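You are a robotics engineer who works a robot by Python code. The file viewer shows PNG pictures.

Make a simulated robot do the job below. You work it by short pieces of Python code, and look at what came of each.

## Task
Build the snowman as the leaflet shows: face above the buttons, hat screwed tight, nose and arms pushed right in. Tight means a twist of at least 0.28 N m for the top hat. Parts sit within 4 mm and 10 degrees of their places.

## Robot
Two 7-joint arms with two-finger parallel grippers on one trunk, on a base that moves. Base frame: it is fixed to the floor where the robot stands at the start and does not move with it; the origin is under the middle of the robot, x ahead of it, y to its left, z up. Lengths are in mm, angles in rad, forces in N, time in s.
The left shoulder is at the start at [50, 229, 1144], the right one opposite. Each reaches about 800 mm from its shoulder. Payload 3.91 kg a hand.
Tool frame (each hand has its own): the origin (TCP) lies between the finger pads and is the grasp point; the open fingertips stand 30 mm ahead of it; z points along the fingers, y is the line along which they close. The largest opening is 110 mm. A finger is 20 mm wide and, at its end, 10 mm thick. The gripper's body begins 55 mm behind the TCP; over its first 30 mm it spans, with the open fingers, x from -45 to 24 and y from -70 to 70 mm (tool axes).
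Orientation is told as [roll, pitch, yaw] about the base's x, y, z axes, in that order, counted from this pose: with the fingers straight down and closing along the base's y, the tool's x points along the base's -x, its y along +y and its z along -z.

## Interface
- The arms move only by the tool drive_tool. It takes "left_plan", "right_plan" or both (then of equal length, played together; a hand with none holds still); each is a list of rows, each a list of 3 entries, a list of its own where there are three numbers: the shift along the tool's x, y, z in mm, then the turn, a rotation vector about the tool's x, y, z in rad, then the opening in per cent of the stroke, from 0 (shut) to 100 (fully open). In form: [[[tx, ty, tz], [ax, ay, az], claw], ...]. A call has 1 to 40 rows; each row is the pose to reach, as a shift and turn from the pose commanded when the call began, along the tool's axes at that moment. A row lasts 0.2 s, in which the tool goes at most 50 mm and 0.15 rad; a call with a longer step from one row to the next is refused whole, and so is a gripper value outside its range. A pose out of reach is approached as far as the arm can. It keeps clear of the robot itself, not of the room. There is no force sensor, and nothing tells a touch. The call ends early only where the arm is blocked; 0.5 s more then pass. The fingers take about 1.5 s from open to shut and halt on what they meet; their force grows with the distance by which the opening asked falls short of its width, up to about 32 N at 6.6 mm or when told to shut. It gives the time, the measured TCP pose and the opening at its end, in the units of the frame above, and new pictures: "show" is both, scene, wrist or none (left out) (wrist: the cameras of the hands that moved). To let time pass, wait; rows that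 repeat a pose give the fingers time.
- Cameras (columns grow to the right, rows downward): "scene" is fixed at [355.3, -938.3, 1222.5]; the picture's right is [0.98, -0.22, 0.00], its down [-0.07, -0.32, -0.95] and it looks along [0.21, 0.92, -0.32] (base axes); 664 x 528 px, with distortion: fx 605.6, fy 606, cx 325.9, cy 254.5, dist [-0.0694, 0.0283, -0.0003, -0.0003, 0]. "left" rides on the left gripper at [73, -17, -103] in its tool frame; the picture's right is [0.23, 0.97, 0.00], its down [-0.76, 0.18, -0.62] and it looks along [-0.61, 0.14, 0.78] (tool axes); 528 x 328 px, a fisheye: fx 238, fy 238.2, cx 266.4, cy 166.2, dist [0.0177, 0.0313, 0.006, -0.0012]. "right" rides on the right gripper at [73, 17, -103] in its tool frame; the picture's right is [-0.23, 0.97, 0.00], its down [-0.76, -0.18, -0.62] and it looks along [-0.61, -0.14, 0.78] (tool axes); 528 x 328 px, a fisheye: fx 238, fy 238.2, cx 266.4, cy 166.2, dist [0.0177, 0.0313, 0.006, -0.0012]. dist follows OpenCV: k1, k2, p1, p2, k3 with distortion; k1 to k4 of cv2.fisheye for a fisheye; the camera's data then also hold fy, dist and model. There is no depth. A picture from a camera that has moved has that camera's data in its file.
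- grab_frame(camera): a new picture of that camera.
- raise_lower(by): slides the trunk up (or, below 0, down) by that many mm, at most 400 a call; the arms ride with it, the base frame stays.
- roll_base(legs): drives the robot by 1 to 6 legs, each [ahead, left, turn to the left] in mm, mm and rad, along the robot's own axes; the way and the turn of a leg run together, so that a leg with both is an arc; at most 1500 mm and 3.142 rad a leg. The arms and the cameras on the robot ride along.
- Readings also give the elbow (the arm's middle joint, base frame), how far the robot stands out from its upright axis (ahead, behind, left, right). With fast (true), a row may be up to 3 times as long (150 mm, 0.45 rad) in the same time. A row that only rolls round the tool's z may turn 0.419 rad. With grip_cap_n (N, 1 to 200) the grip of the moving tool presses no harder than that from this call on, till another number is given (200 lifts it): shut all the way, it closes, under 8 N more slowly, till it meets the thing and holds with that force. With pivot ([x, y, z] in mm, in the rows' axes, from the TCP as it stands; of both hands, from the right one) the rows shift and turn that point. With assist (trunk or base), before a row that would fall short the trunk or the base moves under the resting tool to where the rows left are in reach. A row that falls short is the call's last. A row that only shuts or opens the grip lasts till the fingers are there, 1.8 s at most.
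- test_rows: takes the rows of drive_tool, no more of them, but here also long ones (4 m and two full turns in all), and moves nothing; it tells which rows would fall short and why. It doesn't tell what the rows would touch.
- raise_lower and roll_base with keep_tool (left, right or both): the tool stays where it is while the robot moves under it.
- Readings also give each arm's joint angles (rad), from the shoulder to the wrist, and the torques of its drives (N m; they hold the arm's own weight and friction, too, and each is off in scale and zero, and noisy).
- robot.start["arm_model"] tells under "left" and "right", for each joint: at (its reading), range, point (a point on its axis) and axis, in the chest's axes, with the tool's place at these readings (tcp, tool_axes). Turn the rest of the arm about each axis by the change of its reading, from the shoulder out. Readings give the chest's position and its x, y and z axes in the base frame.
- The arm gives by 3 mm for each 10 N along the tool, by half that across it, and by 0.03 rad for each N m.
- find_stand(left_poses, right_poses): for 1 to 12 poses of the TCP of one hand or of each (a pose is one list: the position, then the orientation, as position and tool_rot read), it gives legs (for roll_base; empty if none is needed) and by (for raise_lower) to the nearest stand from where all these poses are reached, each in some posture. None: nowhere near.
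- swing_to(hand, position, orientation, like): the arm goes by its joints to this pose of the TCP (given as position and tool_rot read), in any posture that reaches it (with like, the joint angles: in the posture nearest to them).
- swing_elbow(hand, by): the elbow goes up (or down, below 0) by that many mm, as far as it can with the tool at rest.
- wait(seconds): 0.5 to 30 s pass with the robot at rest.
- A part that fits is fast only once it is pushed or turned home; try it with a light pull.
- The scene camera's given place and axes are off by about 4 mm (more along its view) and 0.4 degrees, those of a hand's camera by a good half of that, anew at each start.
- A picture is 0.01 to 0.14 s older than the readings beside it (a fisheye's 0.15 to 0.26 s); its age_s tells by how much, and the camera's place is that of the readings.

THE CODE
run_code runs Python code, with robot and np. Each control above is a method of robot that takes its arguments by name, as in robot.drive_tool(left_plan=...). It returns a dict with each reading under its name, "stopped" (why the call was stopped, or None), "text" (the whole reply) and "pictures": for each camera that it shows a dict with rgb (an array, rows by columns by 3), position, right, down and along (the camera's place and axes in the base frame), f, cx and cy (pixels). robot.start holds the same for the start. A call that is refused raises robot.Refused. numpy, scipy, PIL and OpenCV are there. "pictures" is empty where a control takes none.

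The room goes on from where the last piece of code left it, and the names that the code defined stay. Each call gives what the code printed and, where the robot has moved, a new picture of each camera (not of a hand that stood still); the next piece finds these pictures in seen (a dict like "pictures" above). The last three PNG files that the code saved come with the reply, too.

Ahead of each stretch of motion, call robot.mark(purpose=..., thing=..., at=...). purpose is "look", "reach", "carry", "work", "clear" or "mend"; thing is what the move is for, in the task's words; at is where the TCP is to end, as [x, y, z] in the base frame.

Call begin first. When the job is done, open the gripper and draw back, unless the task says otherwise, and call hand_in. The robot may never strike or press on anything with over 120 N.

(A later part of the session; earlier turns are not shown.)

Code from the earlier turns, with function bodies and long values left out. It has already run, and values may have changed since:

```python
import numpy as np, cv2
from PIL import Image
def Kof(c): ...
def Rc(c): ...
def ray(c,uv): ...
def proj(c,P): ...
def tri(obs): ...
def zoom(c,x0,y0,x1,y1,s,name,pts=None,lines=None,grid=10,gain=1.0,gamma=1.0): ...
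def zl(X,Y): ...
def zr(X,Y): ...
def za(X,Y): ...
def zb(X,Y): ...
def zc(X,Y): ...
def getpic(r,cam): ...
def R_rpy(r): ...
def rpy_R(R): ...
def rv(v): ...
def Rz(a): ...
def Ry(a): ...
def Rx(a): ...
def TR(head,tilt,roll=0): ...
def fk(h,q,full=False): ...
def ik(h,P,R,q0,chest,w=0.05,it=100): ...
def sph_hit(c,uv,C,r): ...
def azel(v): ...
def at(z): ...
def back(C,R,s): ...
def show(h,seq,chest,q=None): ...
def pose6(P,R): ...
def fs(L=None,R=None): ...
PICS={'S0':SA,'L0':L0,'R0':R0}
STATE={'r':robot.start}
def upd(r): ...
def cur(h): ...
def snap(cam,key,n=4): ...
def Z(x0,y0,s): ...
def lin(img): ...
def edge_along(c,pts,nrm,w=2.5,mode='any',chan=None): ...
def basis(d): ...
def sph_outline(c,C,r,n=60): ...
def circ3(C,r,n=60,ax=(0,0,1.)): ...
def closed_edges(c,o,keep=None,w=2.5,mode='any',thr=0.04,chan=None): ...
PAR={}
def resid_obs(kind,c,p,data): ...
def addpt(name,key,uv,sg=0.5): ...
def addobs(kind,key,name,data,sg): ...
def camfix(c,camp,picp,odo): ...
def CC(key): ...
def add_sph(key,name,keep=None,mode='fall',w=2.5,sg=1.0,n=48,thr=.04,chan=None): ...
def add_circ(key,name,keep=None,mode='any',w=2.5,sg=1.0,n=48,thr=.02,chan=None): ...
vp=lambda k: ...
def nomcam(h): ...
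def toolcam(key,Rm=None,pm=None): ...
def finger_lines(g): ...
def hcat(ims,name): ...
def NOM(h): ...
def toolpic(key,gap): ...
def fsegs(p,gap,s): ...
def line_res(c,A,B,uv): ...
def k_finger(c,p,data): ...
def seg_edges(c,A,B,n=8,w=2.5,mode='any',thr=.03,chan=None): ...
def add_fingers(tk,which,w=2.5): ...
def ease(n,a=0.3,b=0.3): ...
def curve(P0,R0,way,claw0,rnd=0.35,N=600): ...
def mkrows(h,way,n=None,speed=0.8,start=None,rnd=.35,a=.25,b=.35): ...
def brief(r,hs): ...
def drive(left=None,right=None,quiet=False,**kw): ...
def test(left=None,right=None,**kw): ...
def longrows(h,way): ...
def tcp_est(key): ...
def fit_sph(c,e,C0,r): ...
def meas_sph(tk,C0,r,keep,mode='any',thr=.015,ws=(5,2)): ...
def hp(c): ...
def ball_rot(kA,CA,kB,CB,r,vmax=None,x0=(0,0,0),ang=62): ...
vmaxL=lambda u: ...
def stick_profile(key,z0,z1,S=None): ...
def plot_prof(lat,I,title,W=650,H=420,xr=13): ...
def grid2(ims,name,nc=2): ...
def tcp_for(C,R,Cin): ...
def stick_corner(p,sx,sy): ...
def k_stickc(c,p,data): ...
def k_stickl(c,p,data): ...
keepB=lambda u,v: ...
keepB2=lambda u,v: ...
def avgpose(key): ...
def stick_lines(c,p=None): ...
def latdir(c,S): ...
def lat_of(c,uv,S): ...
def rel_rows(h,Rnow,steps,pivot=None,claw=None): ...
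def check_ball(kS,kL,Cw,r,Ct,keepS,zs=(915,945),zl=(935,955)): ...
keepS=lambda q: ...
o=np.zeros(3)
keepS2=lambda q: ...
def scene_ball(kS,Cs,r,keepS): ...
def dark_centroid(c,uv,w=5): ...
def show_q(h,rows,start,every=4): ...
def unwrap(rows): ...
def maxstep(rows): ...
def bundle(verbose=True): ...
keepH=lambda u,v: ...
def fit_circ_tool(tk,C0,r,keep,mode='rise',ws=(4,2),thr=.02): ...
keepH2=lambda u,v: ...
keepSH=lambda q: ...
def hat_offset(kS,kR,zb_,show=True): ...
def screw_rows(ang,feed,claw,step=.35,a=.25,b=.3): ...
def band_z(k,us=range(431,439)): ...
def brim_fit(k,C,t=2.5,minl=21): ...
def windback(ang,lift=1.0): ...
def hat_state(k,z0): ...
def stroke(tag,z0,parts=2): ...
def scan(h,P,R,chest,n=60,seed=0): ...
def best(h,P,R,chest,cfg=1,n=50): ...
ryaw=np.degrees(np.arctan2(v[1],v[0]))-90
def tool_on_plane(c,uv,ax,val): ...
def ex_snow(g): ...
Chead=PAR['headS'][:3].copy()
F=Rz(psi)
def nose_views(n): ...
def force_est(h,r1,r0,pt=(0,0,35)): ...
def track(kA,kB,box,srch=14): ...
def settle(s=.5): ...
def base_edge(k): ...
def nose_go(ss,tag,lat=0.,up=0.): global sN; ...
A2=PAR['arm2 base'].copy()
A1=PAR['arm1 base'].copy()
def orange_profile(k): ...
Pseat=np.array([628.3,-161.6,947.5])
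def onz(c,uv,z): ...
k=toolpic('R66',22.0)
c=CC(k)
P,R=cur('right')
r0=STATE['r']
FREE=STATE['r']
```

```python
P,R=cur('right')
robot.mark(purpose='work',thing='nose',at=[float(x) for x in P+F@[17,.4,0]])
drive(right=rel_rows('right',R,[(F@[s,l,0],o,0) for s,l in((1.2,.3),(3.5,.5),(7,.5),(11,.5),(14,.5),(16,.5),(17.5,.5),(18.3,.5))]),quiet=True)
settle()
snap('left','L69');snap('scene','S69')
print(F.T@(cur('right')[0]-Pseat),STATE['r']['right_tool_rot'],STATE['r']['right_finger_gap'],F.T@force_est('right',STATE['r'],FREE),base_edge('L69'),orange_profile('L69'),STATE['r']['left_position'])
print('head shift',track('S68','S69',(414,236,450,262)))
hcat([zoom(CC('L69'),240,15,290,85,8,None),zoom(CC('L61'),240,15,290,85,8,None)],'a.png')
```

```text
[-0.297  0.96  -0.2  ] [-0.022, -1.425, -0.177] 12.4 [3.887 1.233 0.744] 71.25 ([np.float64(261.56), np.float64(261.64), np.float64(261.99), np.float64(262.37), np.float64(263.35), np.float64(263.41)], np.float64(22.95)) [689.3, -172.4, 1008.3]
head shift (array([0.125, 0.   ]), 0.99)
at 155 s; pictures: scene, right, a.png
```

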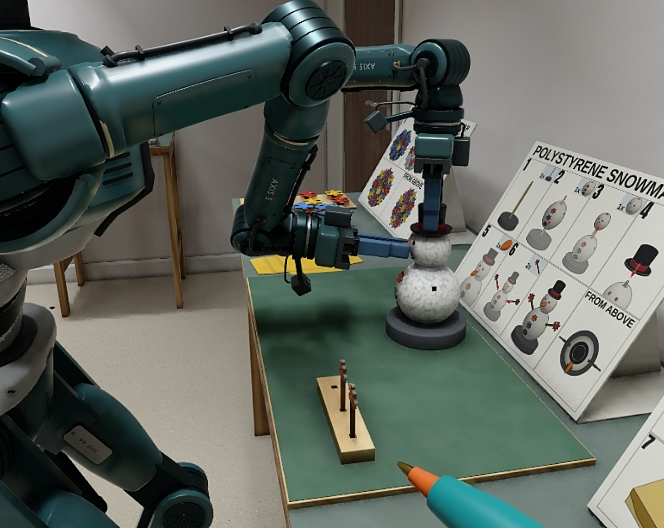

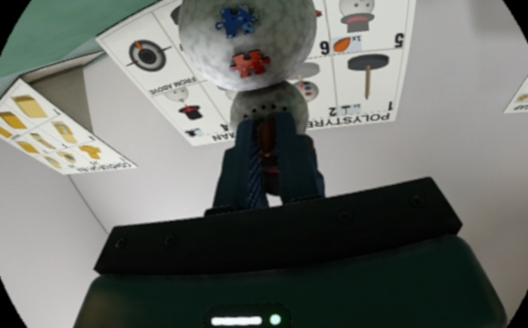

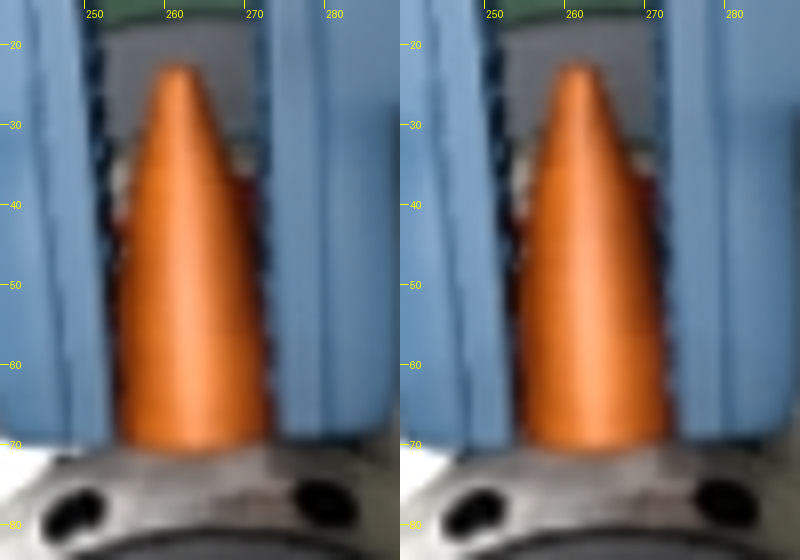

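```python
P,R=cur('right')
drive(right=rel_rows('right',R,[(F@[s,0,0],o,0) for s in(1.5,3.0,3.5)]),quiet=True)
snap('left','L70');snap('scene','S70')
print(F.T@(cur('right')[0]-Pseat),F.T@force_est('right',STATE['r'],FREE),base_edge('L70'),orange_profile('L70'),STATE['r']['left_position'],track('S68','S70',(414,236,450,262)))
drive(right=rel_rows('right',R,[(F@[s,-.2,0],o,0) for s in(-1.8,-3.5)]),quiet=True)
snap('left','L71');snap('scene','S71')
print(F.T@(cur('right')[0]-Pseat),F.T@force_est('right',STATE['r'],FREE),base_edge('L71'),orange_profile('L71'),STATE['r']['left_position'],track('S68','S71',(414,236,450,262)))
```

```text
[ 0.096  1.04  -0.2  ] [12.281  2.397 -1.428] 71.23 ([np.float64(261.55), np.float64(261.51), np.float64(261.96), np.float64(262.37), np.float64(263.38), np.float64(263.43)], np.float64(23.03)) [689.7, -172.3, 1008.3] (array([ 0.375, -0.125]), 0.99)
[-0.079  0.392 -0.7  ] [ 6.129  1.241 -0.271] 71.11 ([np.float64(261.63), np.float64(261.56), np.float64(261.98), np.float64(262.41), np.float64(263.4), np.float64(263.4)], np.float64(22.95)) [690.5, -171.6, 1007.4] (array([ 0.75 , -0.125]), 0.99)
at 156 s; pictures: scene
```

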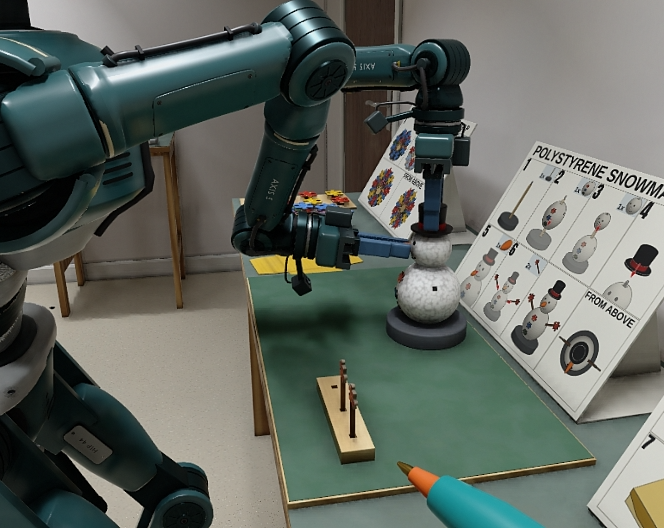

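```python
P,R=cur('right')
robot.mark(purpose='work',thing='nose',at=[float(x) for x in P+F@[-6,0,0]])
drive(right=rel_rows('right',R,[(F@[s,0,0],o,0) for s in(-.4,-.8)]),quiet=True,grip_cap_n=2)
snap('left','L72');snap('scene','S72')
print(STATE['r']['t'],STATE['r']['right_finger_gap'],F.T@(cur('right')[0]-Pseat),F.T@force_est('right',STATE['r'],FREE),base_edge('L72'),orange_profile('L72'),STATE['r']['left_position'],STATE['r']['left_finger_gap'],track('S68','S72',(414,236,450,262)))
hcat([zoom(CC('L71'),240,15,290,85,8,None),zoom(CC('L72'),240,15,290,85,8,None)],'a.png')
```

```text
156.6 13.1 [ 0.43   0.393 -0.6  ] [1.853 0.42  1.231] 71.19 ([np.float64(261.53), np.float64(261.48), np.float64(261.99), np.float64(262.27), np.float64(263.24), np.float64(263.35)], np.float64(22.88)) [690.5, -171.6, 1007.4] 37.7 (array([ 0.75 , -0.125]), 0.99)
at 157 s; pictures: scene, a.png
```

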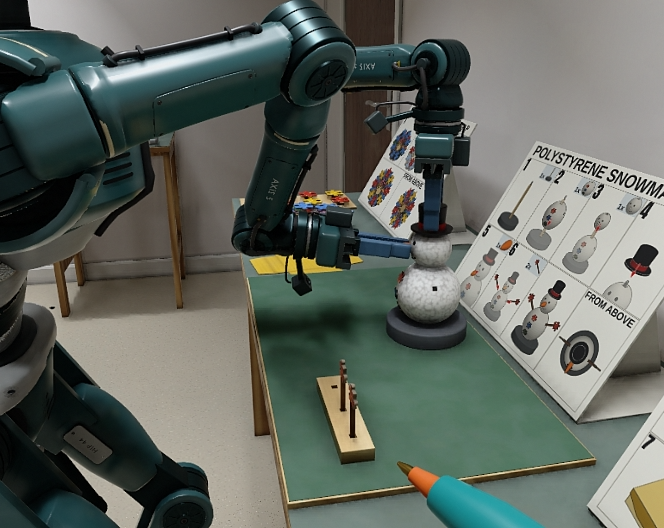

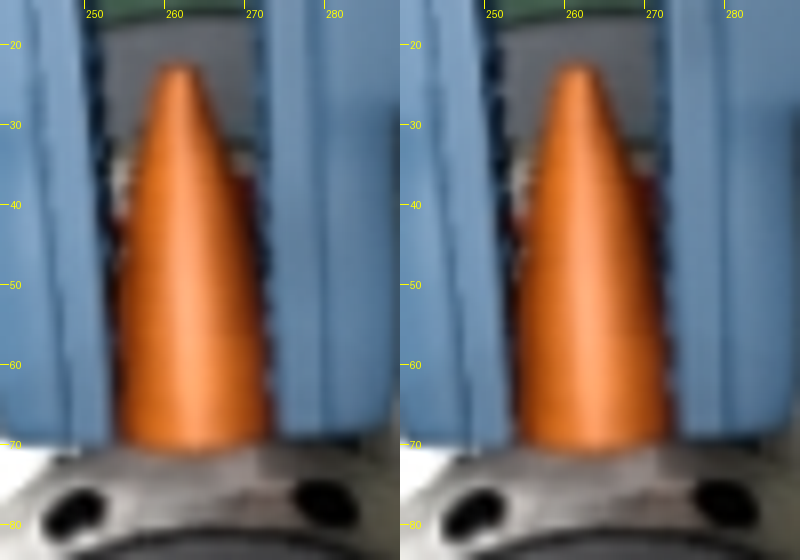

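```python
P,R=cur('right')
drive(right=rel_rows('right',R,[(F@[s,0,0],o,0) for s in(-.8,-1.8,-3,-4.2,-5)]),quiet=True)
r1=STATE['r']
snap('left','L73');snap('scene','S73')
print(STATE['r']['t'],STATE['r']['right_finger_gap'],F.T@(cur('right')[0]-Pseat),F.T@force_est('right',STATE['r'],FREE),base_edge('L73'),orange_profile('L73'),STATE['r']['left_position'],STATE['r']['left_finger_gap'],track('S68','S73',(414,236,450,262)))
hcat([zoom(CC('L72'),240,15,290,85,8,None),zoom(CC('L73'),240,15,290,85,8,None)],'a.png')
```

```text
158.4 13.5 [-1.435  1.546  0.5  ] [-2.755 -0.179 -0.025] 71.42 ([np.float64(261.34), np.float64(261.39), np.float64(262.01), np.float64(262.37), np.float64(262.88), np.float64(263.11)], np.float64(22.87)) [690.2, -171.6, 1007.4] 37.7 (array([ 0.5  , -0.125]), 0.99)
at 158 s; pictures: scene, right, a.png
```

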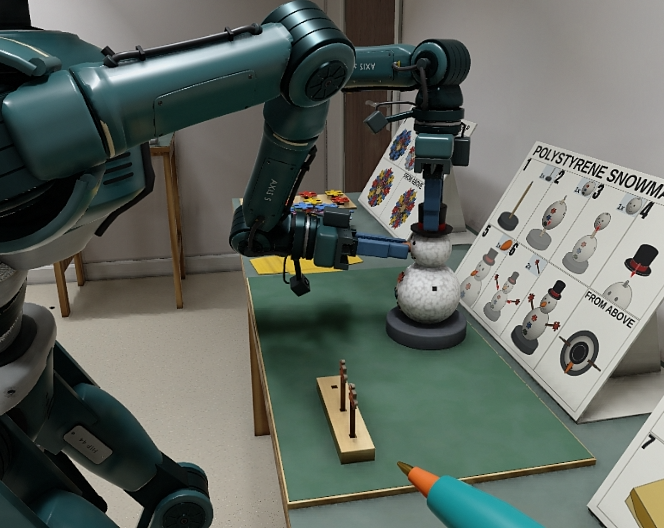

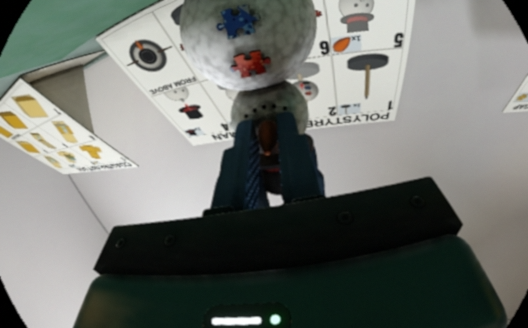

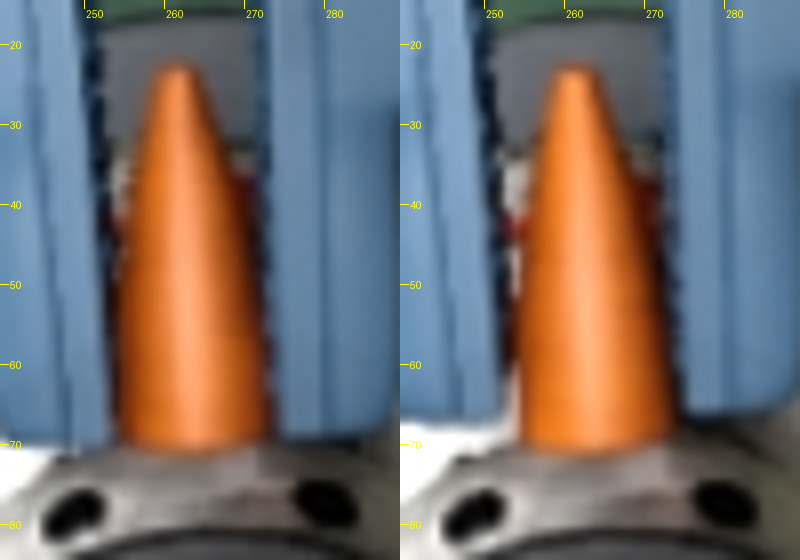

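```python
P,R=cur('right')
robot.mark(purpose='clear',thing='nose',at=[float(x) for x in P+F@[-42,0,0]])
drive(right=rel_rows('right',R,[(o,o,26)]+[(F@[s,0,0],o,26) for s in(-4,-15,-30,-42)]),quiet=True)
snap('left','L74');snap('scene','S74')
print(STATE['r']['t'],STATE['r']['right_finger_gap'],F.T@(cur('right')[0]-Pseat),base_edge('L74'),orange_profile('L74'),STATE['r']['left_position'],STATE['r']['left_finger_gap'],track('S68','S74',(414,236,450,262)))
hcat([zoom(CC('L65'),240,15,290,85,8,None),zoom(CC('L74'),240,15,290,85,8,None),zoom(CC('S74'),385,225,430,270,12,None,grid=5)],'a.png')
```

```text
160.0 28.7 [-47.635  -0.568  -1.9  ] 71.41 ([np.float64(261.55), np.float64(261.77), np.float64(263.05), np.float64(262.86), np.float64(263.03), np.float64(263.18)], np.float64(22.6)) [690.1, -171.6, 1007.4] 37.7 (array([0.375, 0.   ]), 1.0)
at 160 s; pictures: scene, right, a.png
```

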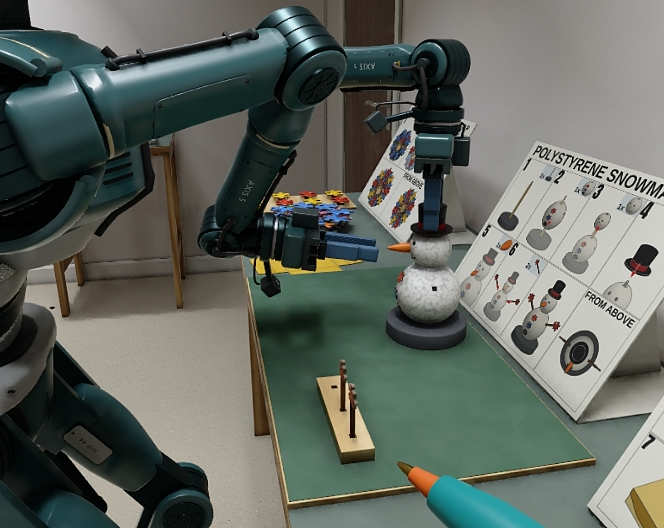

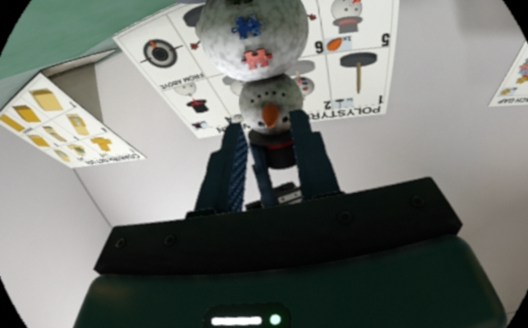

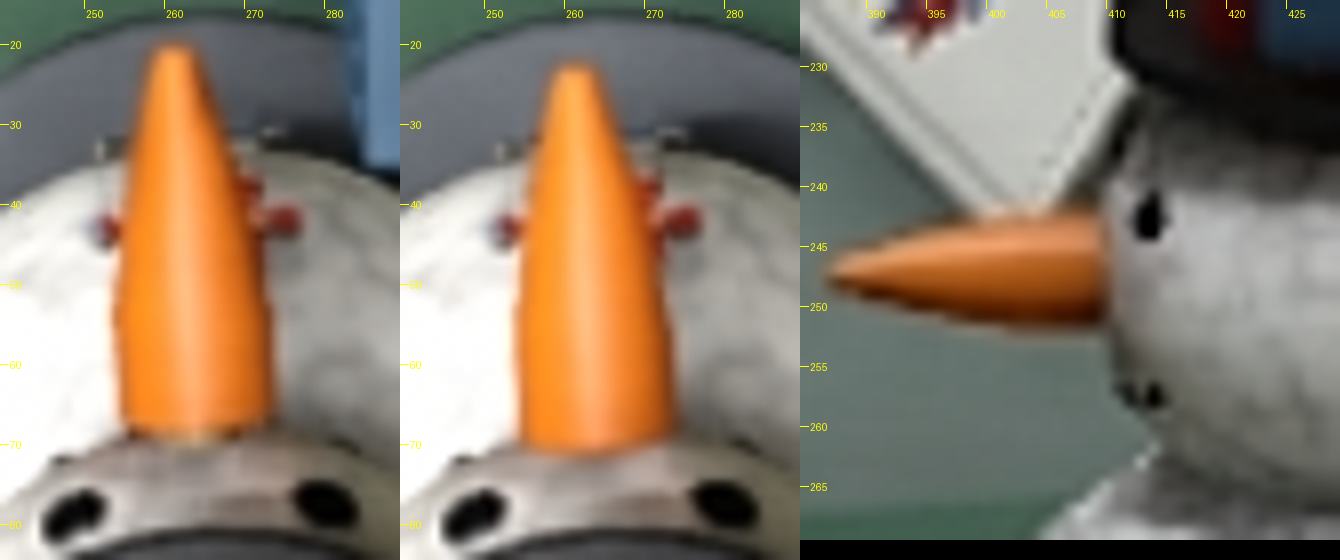

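```python
c=CC('R64'); print(c['tcp'],rpy_R(c['R']),A1,A2,ryaw)
k=toolpic('R64',24.7); ct=CC(k)
zoom(ct,200,40,340,170,8,'a.png',lines=[proj(ct,L) for L in finger_lines(24.7)],gamma=.8)
hcat([zoom(CC('S74'),325,350,375,445,9,None,grid=5),zoom(CC('S64'),325,330,375,445,8,None,grid=5)],'b.png')
Image.fromarray(PICS['R64']['rgb']).resize((1056,656),Image.BICUBIC).save('c.png')
print([ (k,np.round(v,1)) for k,v in PAR.items()])
```

```text
[ 510.5 -416.   944.3] [ 0.002 -0.001 -1.613] [ 510.454 -365.867  823.301] [ 508.02  -416.437  823.247] -2.442483982278887
[('hat top', array([567.4,  11.6, 844.2])), ('body hole', array([686.1,  34.4, 894.5])), ('red btn', array([645.9,  26.1, 876.2])), ('blue btn', array([639.5,  24.2, 851.9])), ('head hole', array([ 698.9, -305.7,  862.4])), ('head eyeL', array([ 670.8, -306.9,  845.9])), ('nose tip', array([ 512.3, -315.7,  856.1])), ('arm1 base', array([ 510.5, -365.9,  823.3])), ('arm2 base', array([ 508. , -416.4,  823.2])), ('rack c1', array([ 489.2, -440.4,  823.6])), ('rack c2', array([ 525.3, -442.6,  823.7])), ('rack c3', array([ 495.3, -289.6,  823.6])), ('rack c4', array([ 531.6, -291.2,  823.6])), ('mat c3', array([777.8, 102.8, 810.1])), ('body armR', array([694.7,  -5.9, 874.7])), ('head eyeR', array([ 679.3, -325.9,  845.8])), ('screw tip', array([ 689.3, -173.9,  979.9])), ('body', array([686. ,  35. , 852.7,  47. ])), ('head', array([ 699.2, -305.7,  835.7,   29.6])), ('stand', array([ 689.2, -173.7,  831.7,   59.3])), ('crown', array([568. ,  12.2, 845. ,  19.9])), ('finger', array([ 0.8, 29.9, -9.4, -9.6, 10. ])), ('stick', array([ 689.3, -173.9,  963.7,  -11.1,    9.9])), ('body2', array([702.1,  32.4, 852.7,  47. ])), ('head nose', array([ 671.5, -317.9,  836.1])), ('holeR', array([ 681.1, -214.5,  897. ])), ('bodyS',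 array([ 689.3, -173.8,  875.4,   47. ])), ('nosebase', array([ 512.2, -315.7,  826.6,    6.9])), ('eyeRs', array([ 662.3, -177.4,  955.5])), ('noseH', array([ 660.7, -166.3,  944.6])), ('headS', array([ 689.9, -172.2,  944.6,   29.7])), ('eyeLs', array([ 666.6, -156.8,  955.5])), ('holeR2', array([ 681.7, -213.1,  896.7])), ('holeL', array([ 698.3, -131.2,  896.7])), ('bodyS2', array([ 690. , -172.2,  875. ,   47.3]))]
at 160 s; pictures: a.png, b.png, c.png
```

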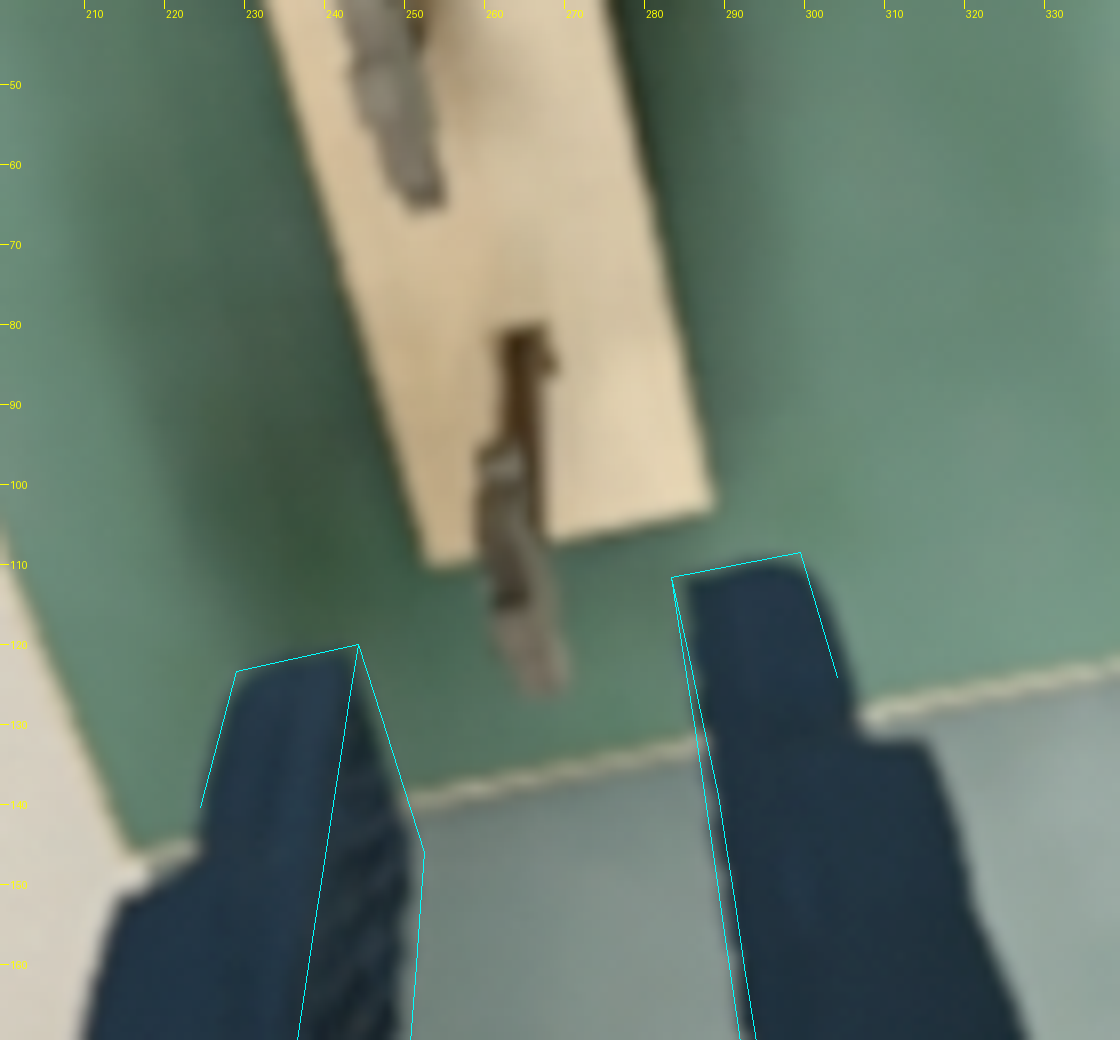

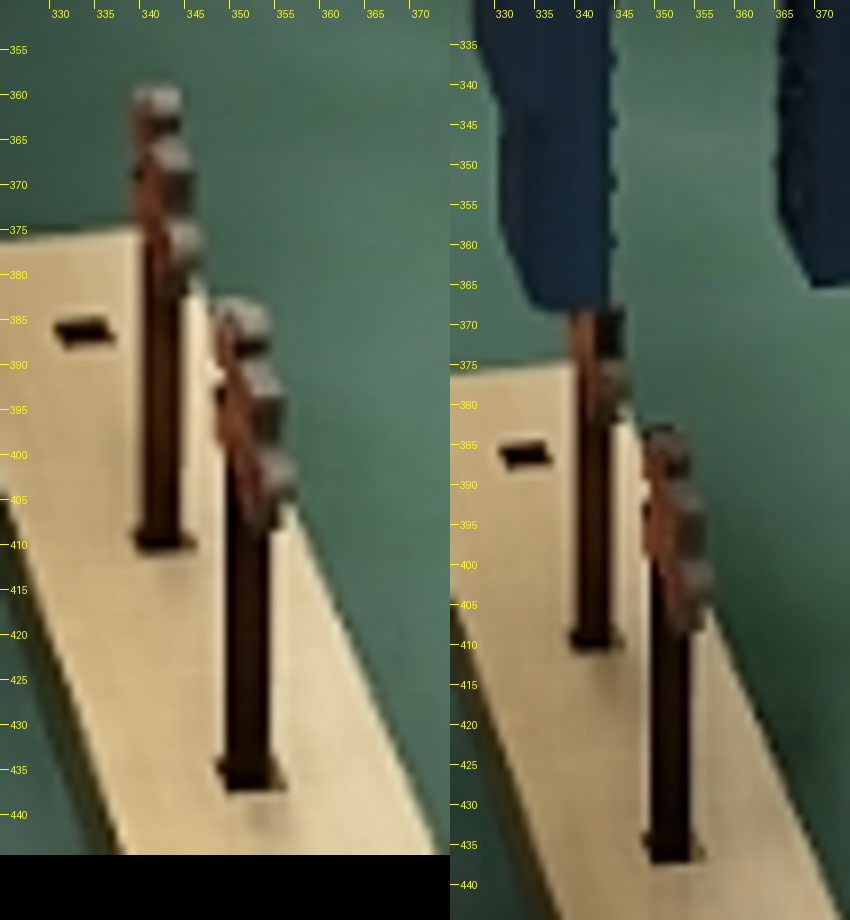

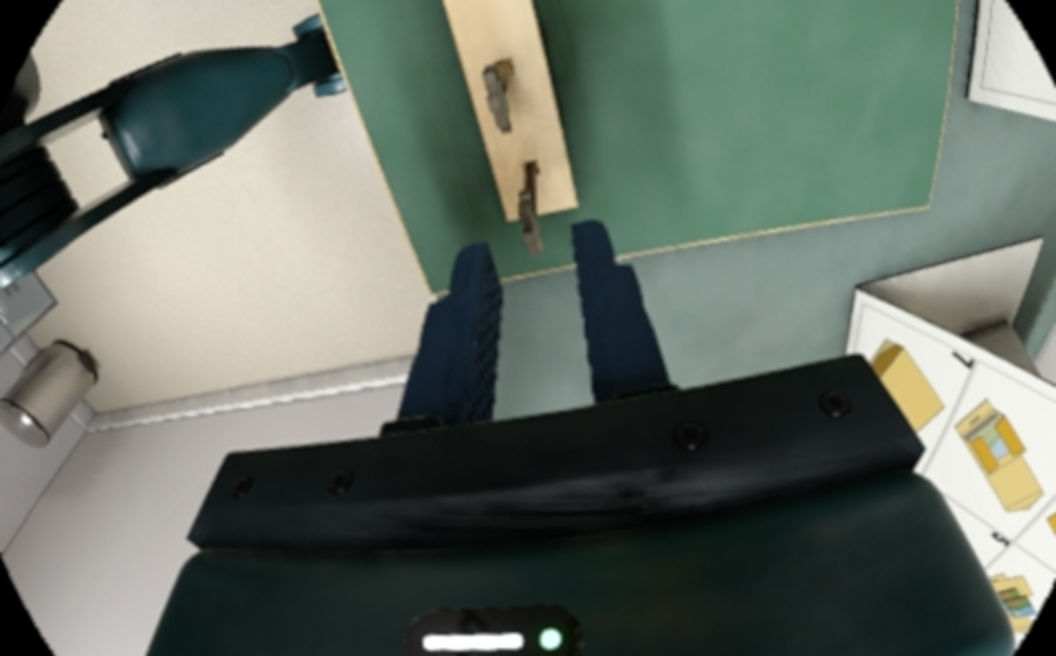

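```python
ct=CC('TR64')
print('base',tool_on_plane(ct,(265,84),2,121))
for uv,z in[((261.5,97),66),((263,107),57),((267.3,124),50),((267.3,124),57),((265,118),50)]: print(uv,z,tool_on_plane(ct,uv,2,z))
cs=CC('S64'); cr=CC('R64')
print('tri base',tri([(cs,(352.3,435.8)),(cr,(265,84))]))
print('tri top',tri([(cs,(351.7,384.5)),(cr,(265.5,119))]))
print('avgpose',avgpose('R64')[0],'tcp_est',tcp_est('R64')[0])
Ra=TR(ryaw-90,0)
P0,R0=cur('right')
Pa=np.array([507.0,-416.0,932.])
way=[(np.array([545.,-290,962]),TR(-50,38),22),(Pa+[0,0,26],Ra,20),(Pa,Ra,20)]
rows=mkrows('right',way,speed=.85); print(len(rows),maxstep(rows))
for r_ in rows:
    P=P0+R0@r_[0]; R=R0@rv(np.array(r_[1])); print(np.round(P),'tip',np.round(P+R@[0,0,30]),'cam',np.round(P+R@[73,17,-103]))
test(right=rows)
```

```text
base [ -0.041  -1.609 121.   ]
(261.5, 97) 66 [ 8.555 -2.233 66.   ]
(263, 107) 57 [ 4.16  -2.062 57.   ]
(267.3, 124) 50 [-6.563 -1.403 50.   ]
(267.3, 124) 57 [-10.234  -2.195  57.   ]
(265, 118) 50 [-1.465 -1.9   50.   ]
tri base (array([ 508.522, -415.151,  822.461]), [array([0.2, 0. ]), array([-0.2, -0. ])])
tri top (array([ 506.863, -419.35 ,  888.993]), [array([1.1, 0. ]), array([-1.6, -0. ])])
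avgpose [ 510.441 -415.681  943.744] tcp_est [ 510.382 -415.362  943.188]
21 (np.float64(18.00571300746724), np.float64(0.12873926848179343))
[ 580. -157.  946.] tip [ 609. -163.  941.] cam [ 473. -116.  891.]
[ 578. -165.  947.] tip [ 607. -172.  941.] cam [ 471. -118.  897.]
[ 575. -176.  948.] tip [ 603. -184.  940.] cam [ 468. -122.  906.]
[ 572. -190.  950.] tip [ 598. -200.  940.] cam [ 465. -128.  917.]
[ 567. -207.  952.] tip [ 592. -219.  939.] cam [ 464. -135.  932.]
[ 562. -225.  954.] tip [ 585. -237.  939.] cam [ 464. -144.  946.]
[ 558. -242.  956.] tip [ 578. -255.  938.] cam [ 466. -153.  960.]
[ 553. -259.  958.] tip [ 570. -273.  938.] cam [ 470. -164.  974.]
[ 548. -276.  960.] tip [ 563. -290.  937.] cam [ 475. -176.  987.]
[ 544. -293.  960.] tip [ 556. -307.  937.] cam [ 481. -189.  999.]
[ 539. -310.  961.] tip [ 549. -322.  936.] cam [ 487. -204. 1010.]
[ 534. -326.  961.] tip [ 542. -338.  934.] cam [ 494. -221. 1020.]
[ 529. -342.  960.] tip [ 535. -352.  933.] cam [ 500. -239. 1029.]
[ 524. -359.  960.] tip [ 529. -367.  931.] cam [ 507. -259. 1037.]
[ 519. -375.  959.] tip [ 522. -381.  930.] cam [ 513. -281. 1045.]
[ 515. -389.  959.] tip [ 517. -393.  929.] cam [ 518. -302. 1051.]
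[ 512. -401.  958.] tip [ 512. -403.  929.] cam [ 522. -320. 1056.]
[ 509. -410.  958.] tip [ 509. -411.  928.] cam [ 525. -335. 1059.]
[ 507. -416.  953.] tip [ 507. -416.  923.] cam [ 527. -343. 1056.]
[ 507. -416.  940.] tip [ 507. -416.  910.] cam [ 527. -344. 1043.]
[ 507. -416.  932.] tip [ 507. -416.  902.] cam [ 527. -344. 1035.]
every row is in reach
at 160 s; pictures: scene
```

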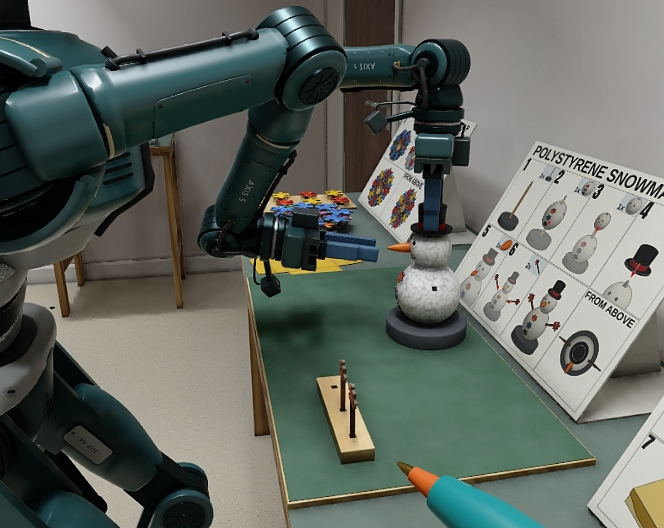

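```python
Pa=np.array([508.0,-415.8,904.])
way=[(np.array([545.,-290,962]),TR(-52,36),22),(Pa+[0,0,48],Ra,20),(Pa,Ra,20)]
rows=mkrows('right',way,speed=.85,rnd=.3,b=.4); print(len(rows),maxstep(rows))
P0,R0=cur('right')
for r_ in rows[-8:]:
    P=P0+R0@r_[0]; R=R0@rv(np.array(r_[1])); print(np.round(P),'tip',np.round(P+R@[0,0,30],1))
robot.mark(purpose='reach',thing='arm',at=[float(x) for x in Pa])
drive(right=rows,grip_cap_n=200)
settle()
snap('right','R75');snap('scene','S75');snap('left','L75')
g=STATE['r']['right_finger_gap']; ct=CC(toolpic('R75',g))
hcat([zoom(ct,225,80,310,180,8,None,lines=[proj(ct,L) for L in finger_lines(g)],gamma=.6),zoom(CC('S75'),325,360,380,445,9,None,grid=5,gamma=.7)],'a.png')
print(cur('right')[0],base_edge('L75'))
```

```text
23 (np.float64(17.40334008281531), np.float64(0.12565683487166932))
[ 519. -379.  955.] tip [ 521.  -384.3  925.4]
[ 515. -393.  954.] tip [ 516.1 -395.9  924.1]
[ 511. -404.  953.] tip [ 512.  -405.9  923. ]
[ 509. -413.  950.] tip [ 508.8 -413.7  920.5]
[ 508. -416.  937.] tip [ 508.  -415.8  906.6]
[ 508. -416.  921.] tip [ 508.  -415.8  891.2]
[ 508. -416.  910.] tip [ 508.  -415.8  880.4]
[ 508. -416.  904.] tip [ 508.  -415.8  874. ]
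t 165.1 stopped None chest [147.9, -172.4, 1143.5]
right [509.4, -413.0, 904.9] [-0.004, -0.004, -1.616] gap 22.5 
  q [1.737, 1.07, -1.937, 2.185, -1.63, 1.349, -0.422] tq [9.19, -1.03, 5.42, 0.23, -0.05, 0.06, 0.02] elbow [358.7, -662.7, 1165.3]
[ 509.4 -413.   904.9] 71.42
at 166 s; pictures: scene, right, a.png
```

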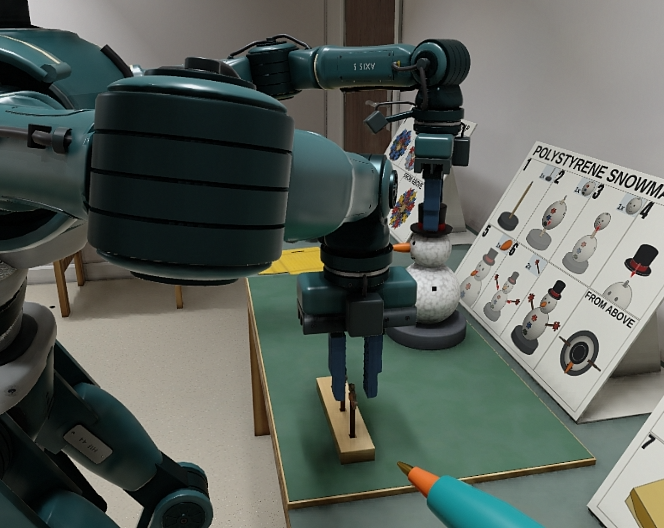

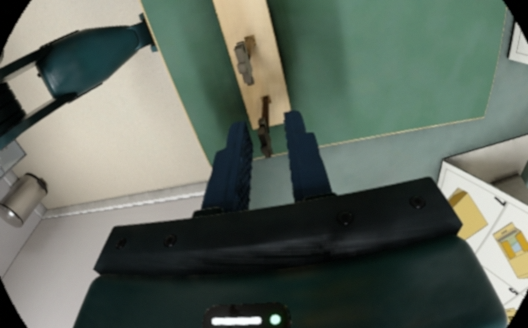

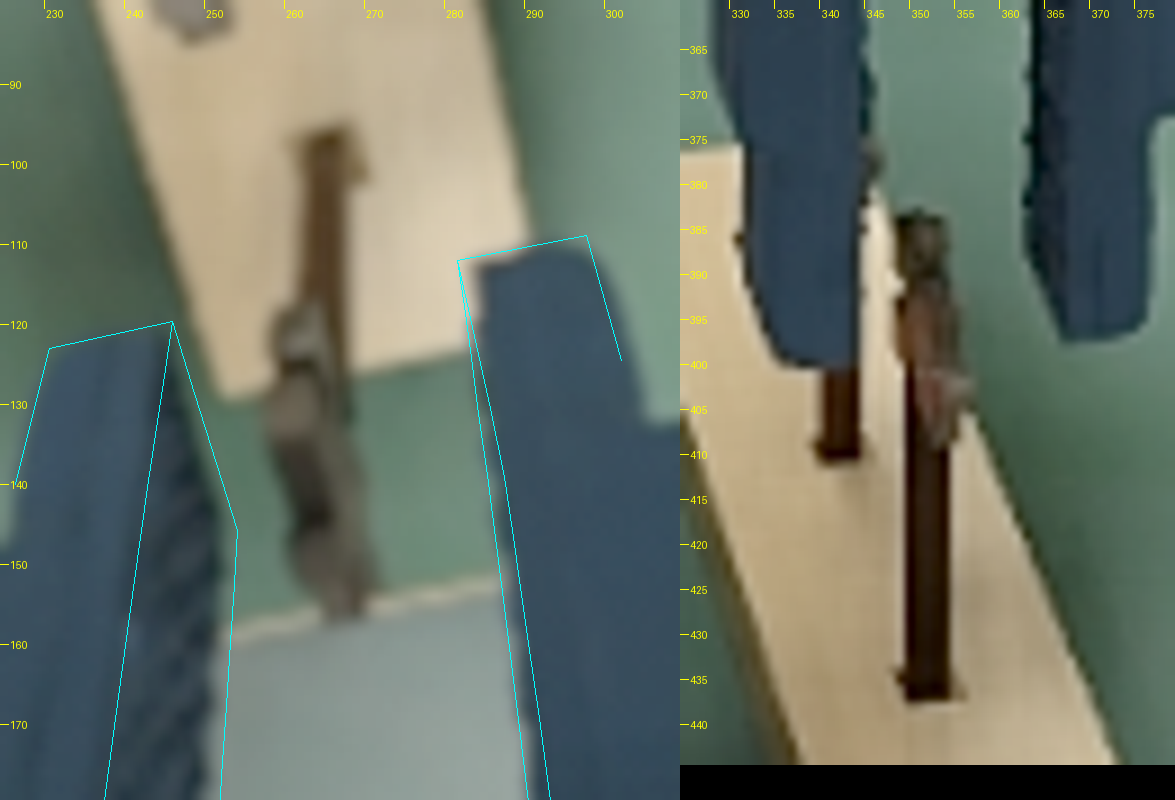

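```python
ct=CC('TR75')
print('base',tool_on_plane(ct,(265.5,99),2,81.5))
for uv,z in[((262,122),30),((261.3,130),19),((266.5,152),11),((267.3,156),18)]: print(uv,z,tool_on_plane(ct,uv,2,z))
print('fingers',tool_on_plane(ct,(245.8,120.5),2,30),tool_on_plane(ct,(284,112.3),2,30))
print(avgpose('R75')[0],tcp_est('R75')[0])
# the two hand pictures together, in the tool frame of this one
cr=CC('R75'); c0=CC('R64'); cs=CC('S75')
X,e=tri([(cr,(265.5,99)),(c0,(265,84)),(cs,(352.3,435.8))]); P,R=avgpose('R75'); print(X,e,R.T@(X-P))
L=[proj(cs,P+np.array(l)@R.T) for l in finger_lines(22.5)]
zoom(cs,325,360,380,445,11,'a.png',grid=5,gamma=.7,lines=L,pts=proj(cs,np.array([[508.3,-415.5,z] for z in(823.4,868,872,880,894)])))
```

```text
base [ 0.112 -1.125 81.5  ]
(262, 122) 30 [ 6.064 -2.03  30.   ]
(261.3, 130) 19 [ 6.634 -2.185 19.   ]
(266.5, 152) 11 [-3.83  -1.554 11.   ]
(267.3, 156) 18 [-11.665  -2.831  18.   ]
fingers [  9.459 -11.551  30.   ] [ 9.563 12.585 30.   ]
[ 509.632 -413.052  905.09 ] [ 509.864 -413.103  905.28 ]
[ 508.468 -414.607  822.041] [array([0.5, 0.7]), array([-0.4, -0.6]), array([0., 0.])] [-1.314 -0.786 83.057]
at 166 s; pictures: a.png
```

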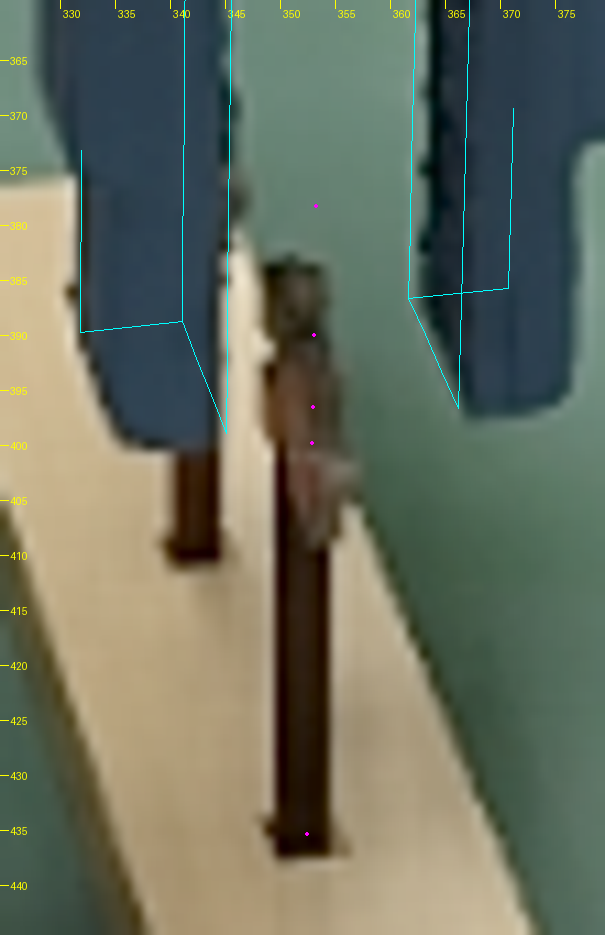

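```python
P,R=cur('right')
d=R@[-.7,-2.1,0]+[0,0,-6]
robot.mark(purpose='reach',thing='arm',at=[float(x) for x in P+d])
drive(right=rel_rows('right',R,[(d*.6,o,16),(d,o,12),(d,o,0)]))
snap('right','R76');snap('scene','S76')
g=STATE['r']['right_finger_gap']; ct=CC(toolpic('R76',g))
hcat([zoom(ct,225,80,310,180,8,None,lines=[proj(ct,L) for L in finger_lines(g)],gamma=.6),zoom(CC('S76'),325,360,380,465,8,None,grid=5,gamma=.7)],'a.png')
print(track('S75','S76',(338,442,378,466)))
```

```text
t 166.8 stopped None chest [147.9, -172.4, 1143.5]
right [507.1, -415.7, 899.0] [-0.004, -0.004, -1.616] gap 4.2 
  q [1.723, 1.073, -1.944, 2.189, -1.649, 1.339, -0.419] tq [9.0, -1.5, 5.2, -0.16, -0.02, 0.03, -0.02] elbow [361.7, -666.7, 1161.4]
(array([0., 0.]), 1.0)
at 167 s; pictures: scene, right, a.png
```

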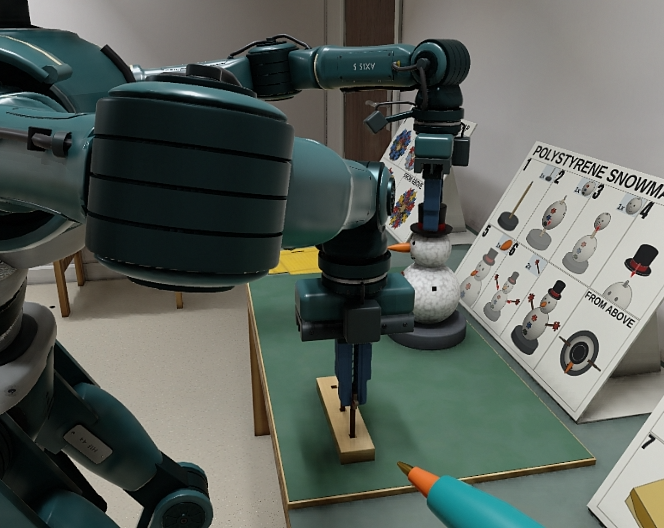

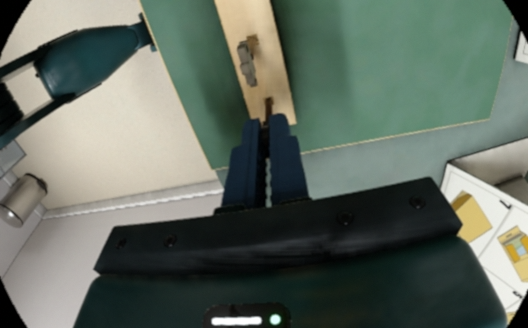

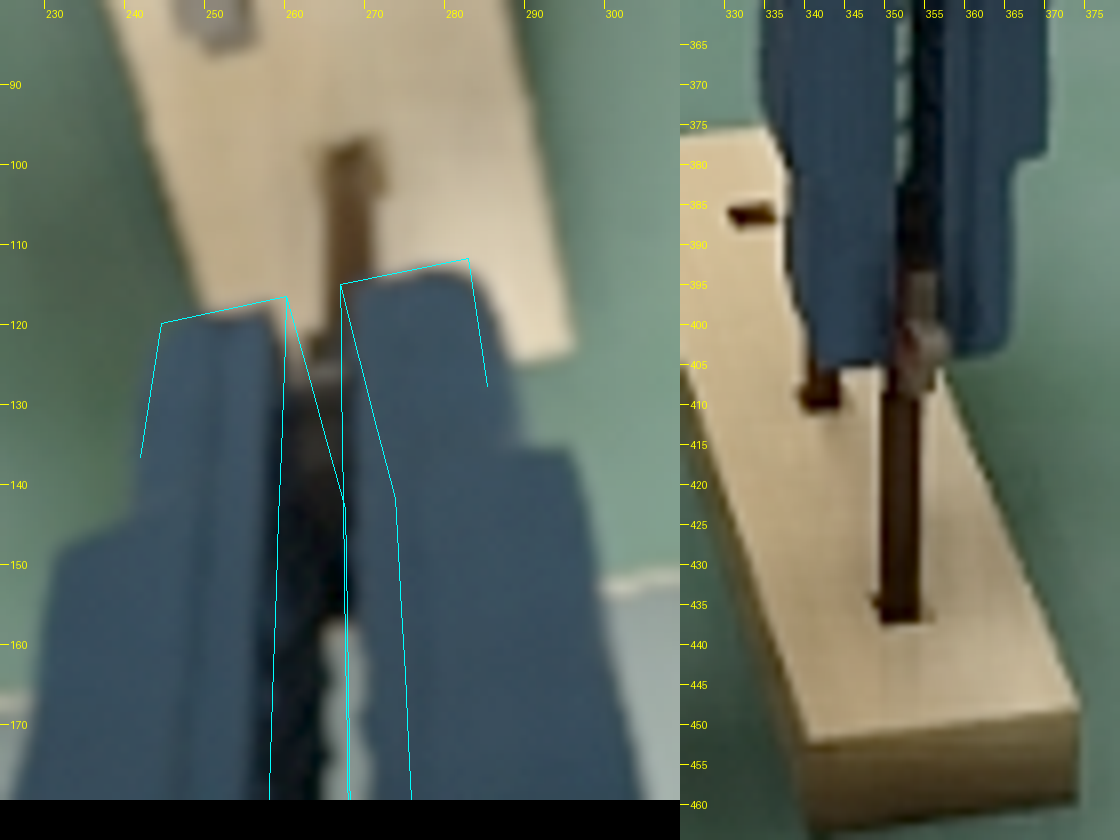

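```python
P,R=cur('right')
robot.mark(purpose='carry',thing='arm',at=[float(x) for x in P+[0,0,42]])
drive(right=rel_rows('right',R,[([0,0,z],o,0) for z in(2,7,15,26,36,42)]))
settle()
snap('right','R77');snap('scene','S77')
g=STATE['r']['right_finger_gap']; ct=CC(toolpic('R77',g))
hcat([zoom(ct,245,70,295,135,12,None,pts=proj(ct,np.array([[0,0,z] for z in(40,50,60,70,80,85,90)])),gamma=.7,grid=5),zoom(CC('S77'),330,355,380,440,10,None,grid=5,gamma=.7)],'a.png')
print(track('S75','S77',(338,442,378,466)))
```

```text
t 168.4 stopped None chest [147.9, -172.3, 1143.5]
right [505.8, -414.9, 942.5] [-0.004, -0.004, -1.616] gap 4.2 
  q [1.799, 1.094, -1.874, 2.21, -1.545, 1.433, -0.431] tq [9.1, -1.14, 5.58, -0.18, -0.03, 0.05, 0.05] elbow [355.7, -668.4, 1176.4]
(array([0., 0.]), 1.0)
at 169 s; pictures: scene, right, a.png
```

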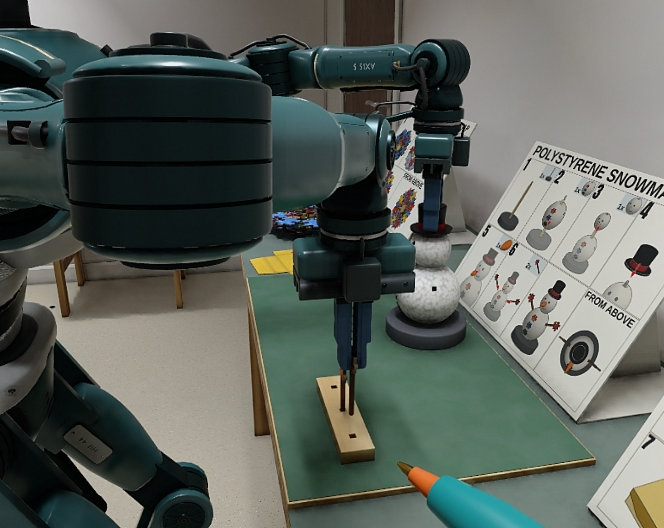

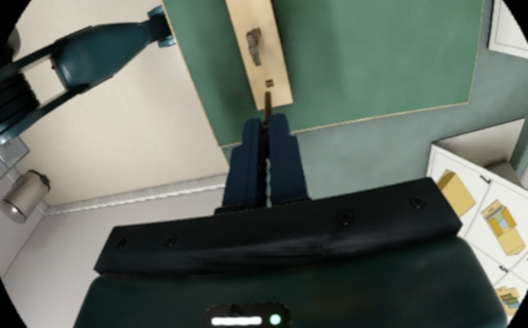

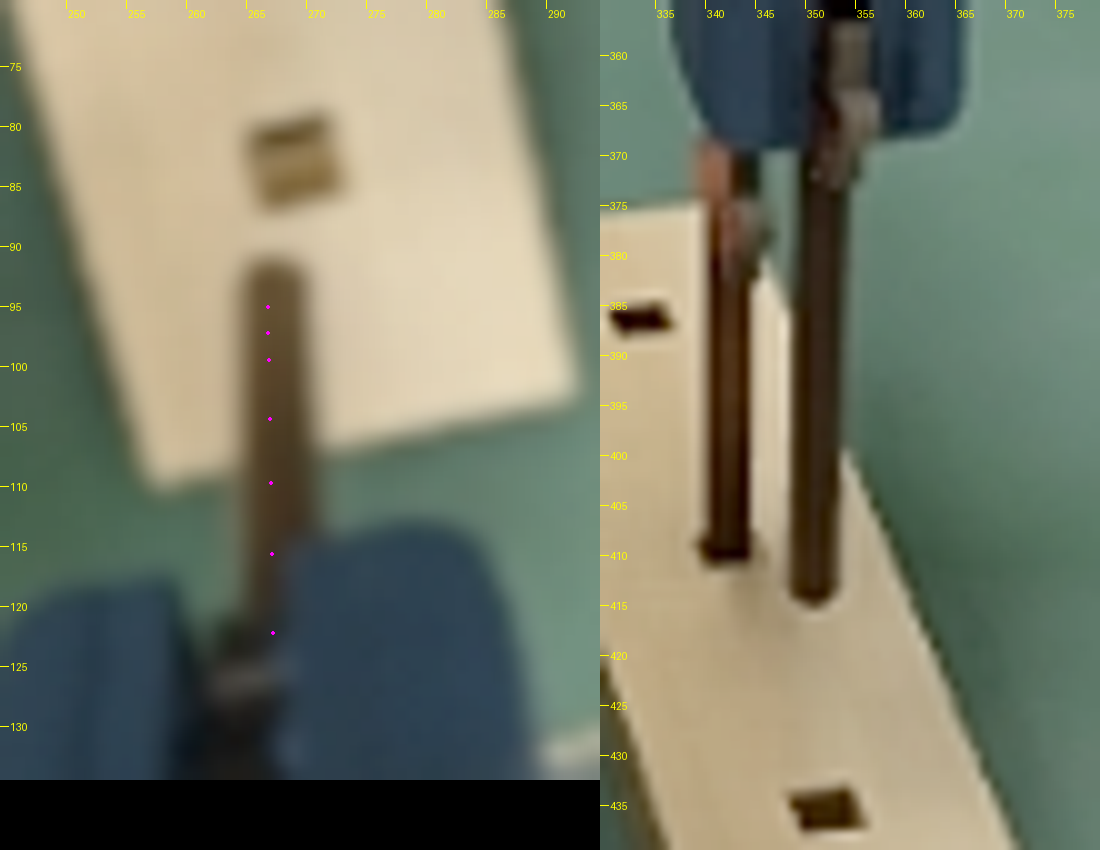

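```python
ct=CC('TR77')
print('in rack',tool_on_plane(CC('TR76'),(268.2,100.8),2,76.3))
for z in(86,88,90): print(z,tool_on_plane(ct,(267.3,93.0),2,z))
print('rack hole now',tool_on_plane(ct,(269.0,83.1),2,119))
cr=CC('R77'); cs=CC('S77'); P,R=avgpose('R77')
X,e=tri([(cr,(267.3,93.0)),(cs,(350.8,414.0))]); print(X,e,R.T@(X-P))
Xh,e=tri([(cr,(269.0,83.1)),(cs,(352.2,435.5))]); print(Xh,e,R.T@(Xh-P), X-Xh)
snap('left','L77')
hcat([zoom(CC('L77'),205,60,255,120,10,None,grid=5,pts=proj(CC('L77'),np.array([PAR['holeR2']]))),zoom(CC('S77'),415,270,455,305,16,None,grid=5,pts=proj(cs,np.array([PAR['holeR2']])))],'a.png')
print(track('S49','S77',(420,270,455,300)),track('L49','L77',(270,66,320,100)))
```

```text
in rack [ 0.163  1.097 76.3  ]
86 [ 3.269  1.154 86.   ]
88 [ 2.526  0.999 88.   ]
90 [ 1.783  0.843 90.   ]
rack hole now [  0.641   2.481 119.   ]
[ 505.971 -413.674  849.62 ] [array([0.8, 0. ]), array([-0.7, -0. ])] [ 1.537  0.994 91.539]
[ 507.642 -414.345  822.445] [array([0.8, 0. ]), array([-0.7, -0. ])] [  1.029   2.785 118.709] [-1.671  0.672 27.175]
(array([0.125, 0.   ]), 1.0) (array([-0.25,  0.25]), 0.98)
at 169 s; pictures: a.png
```

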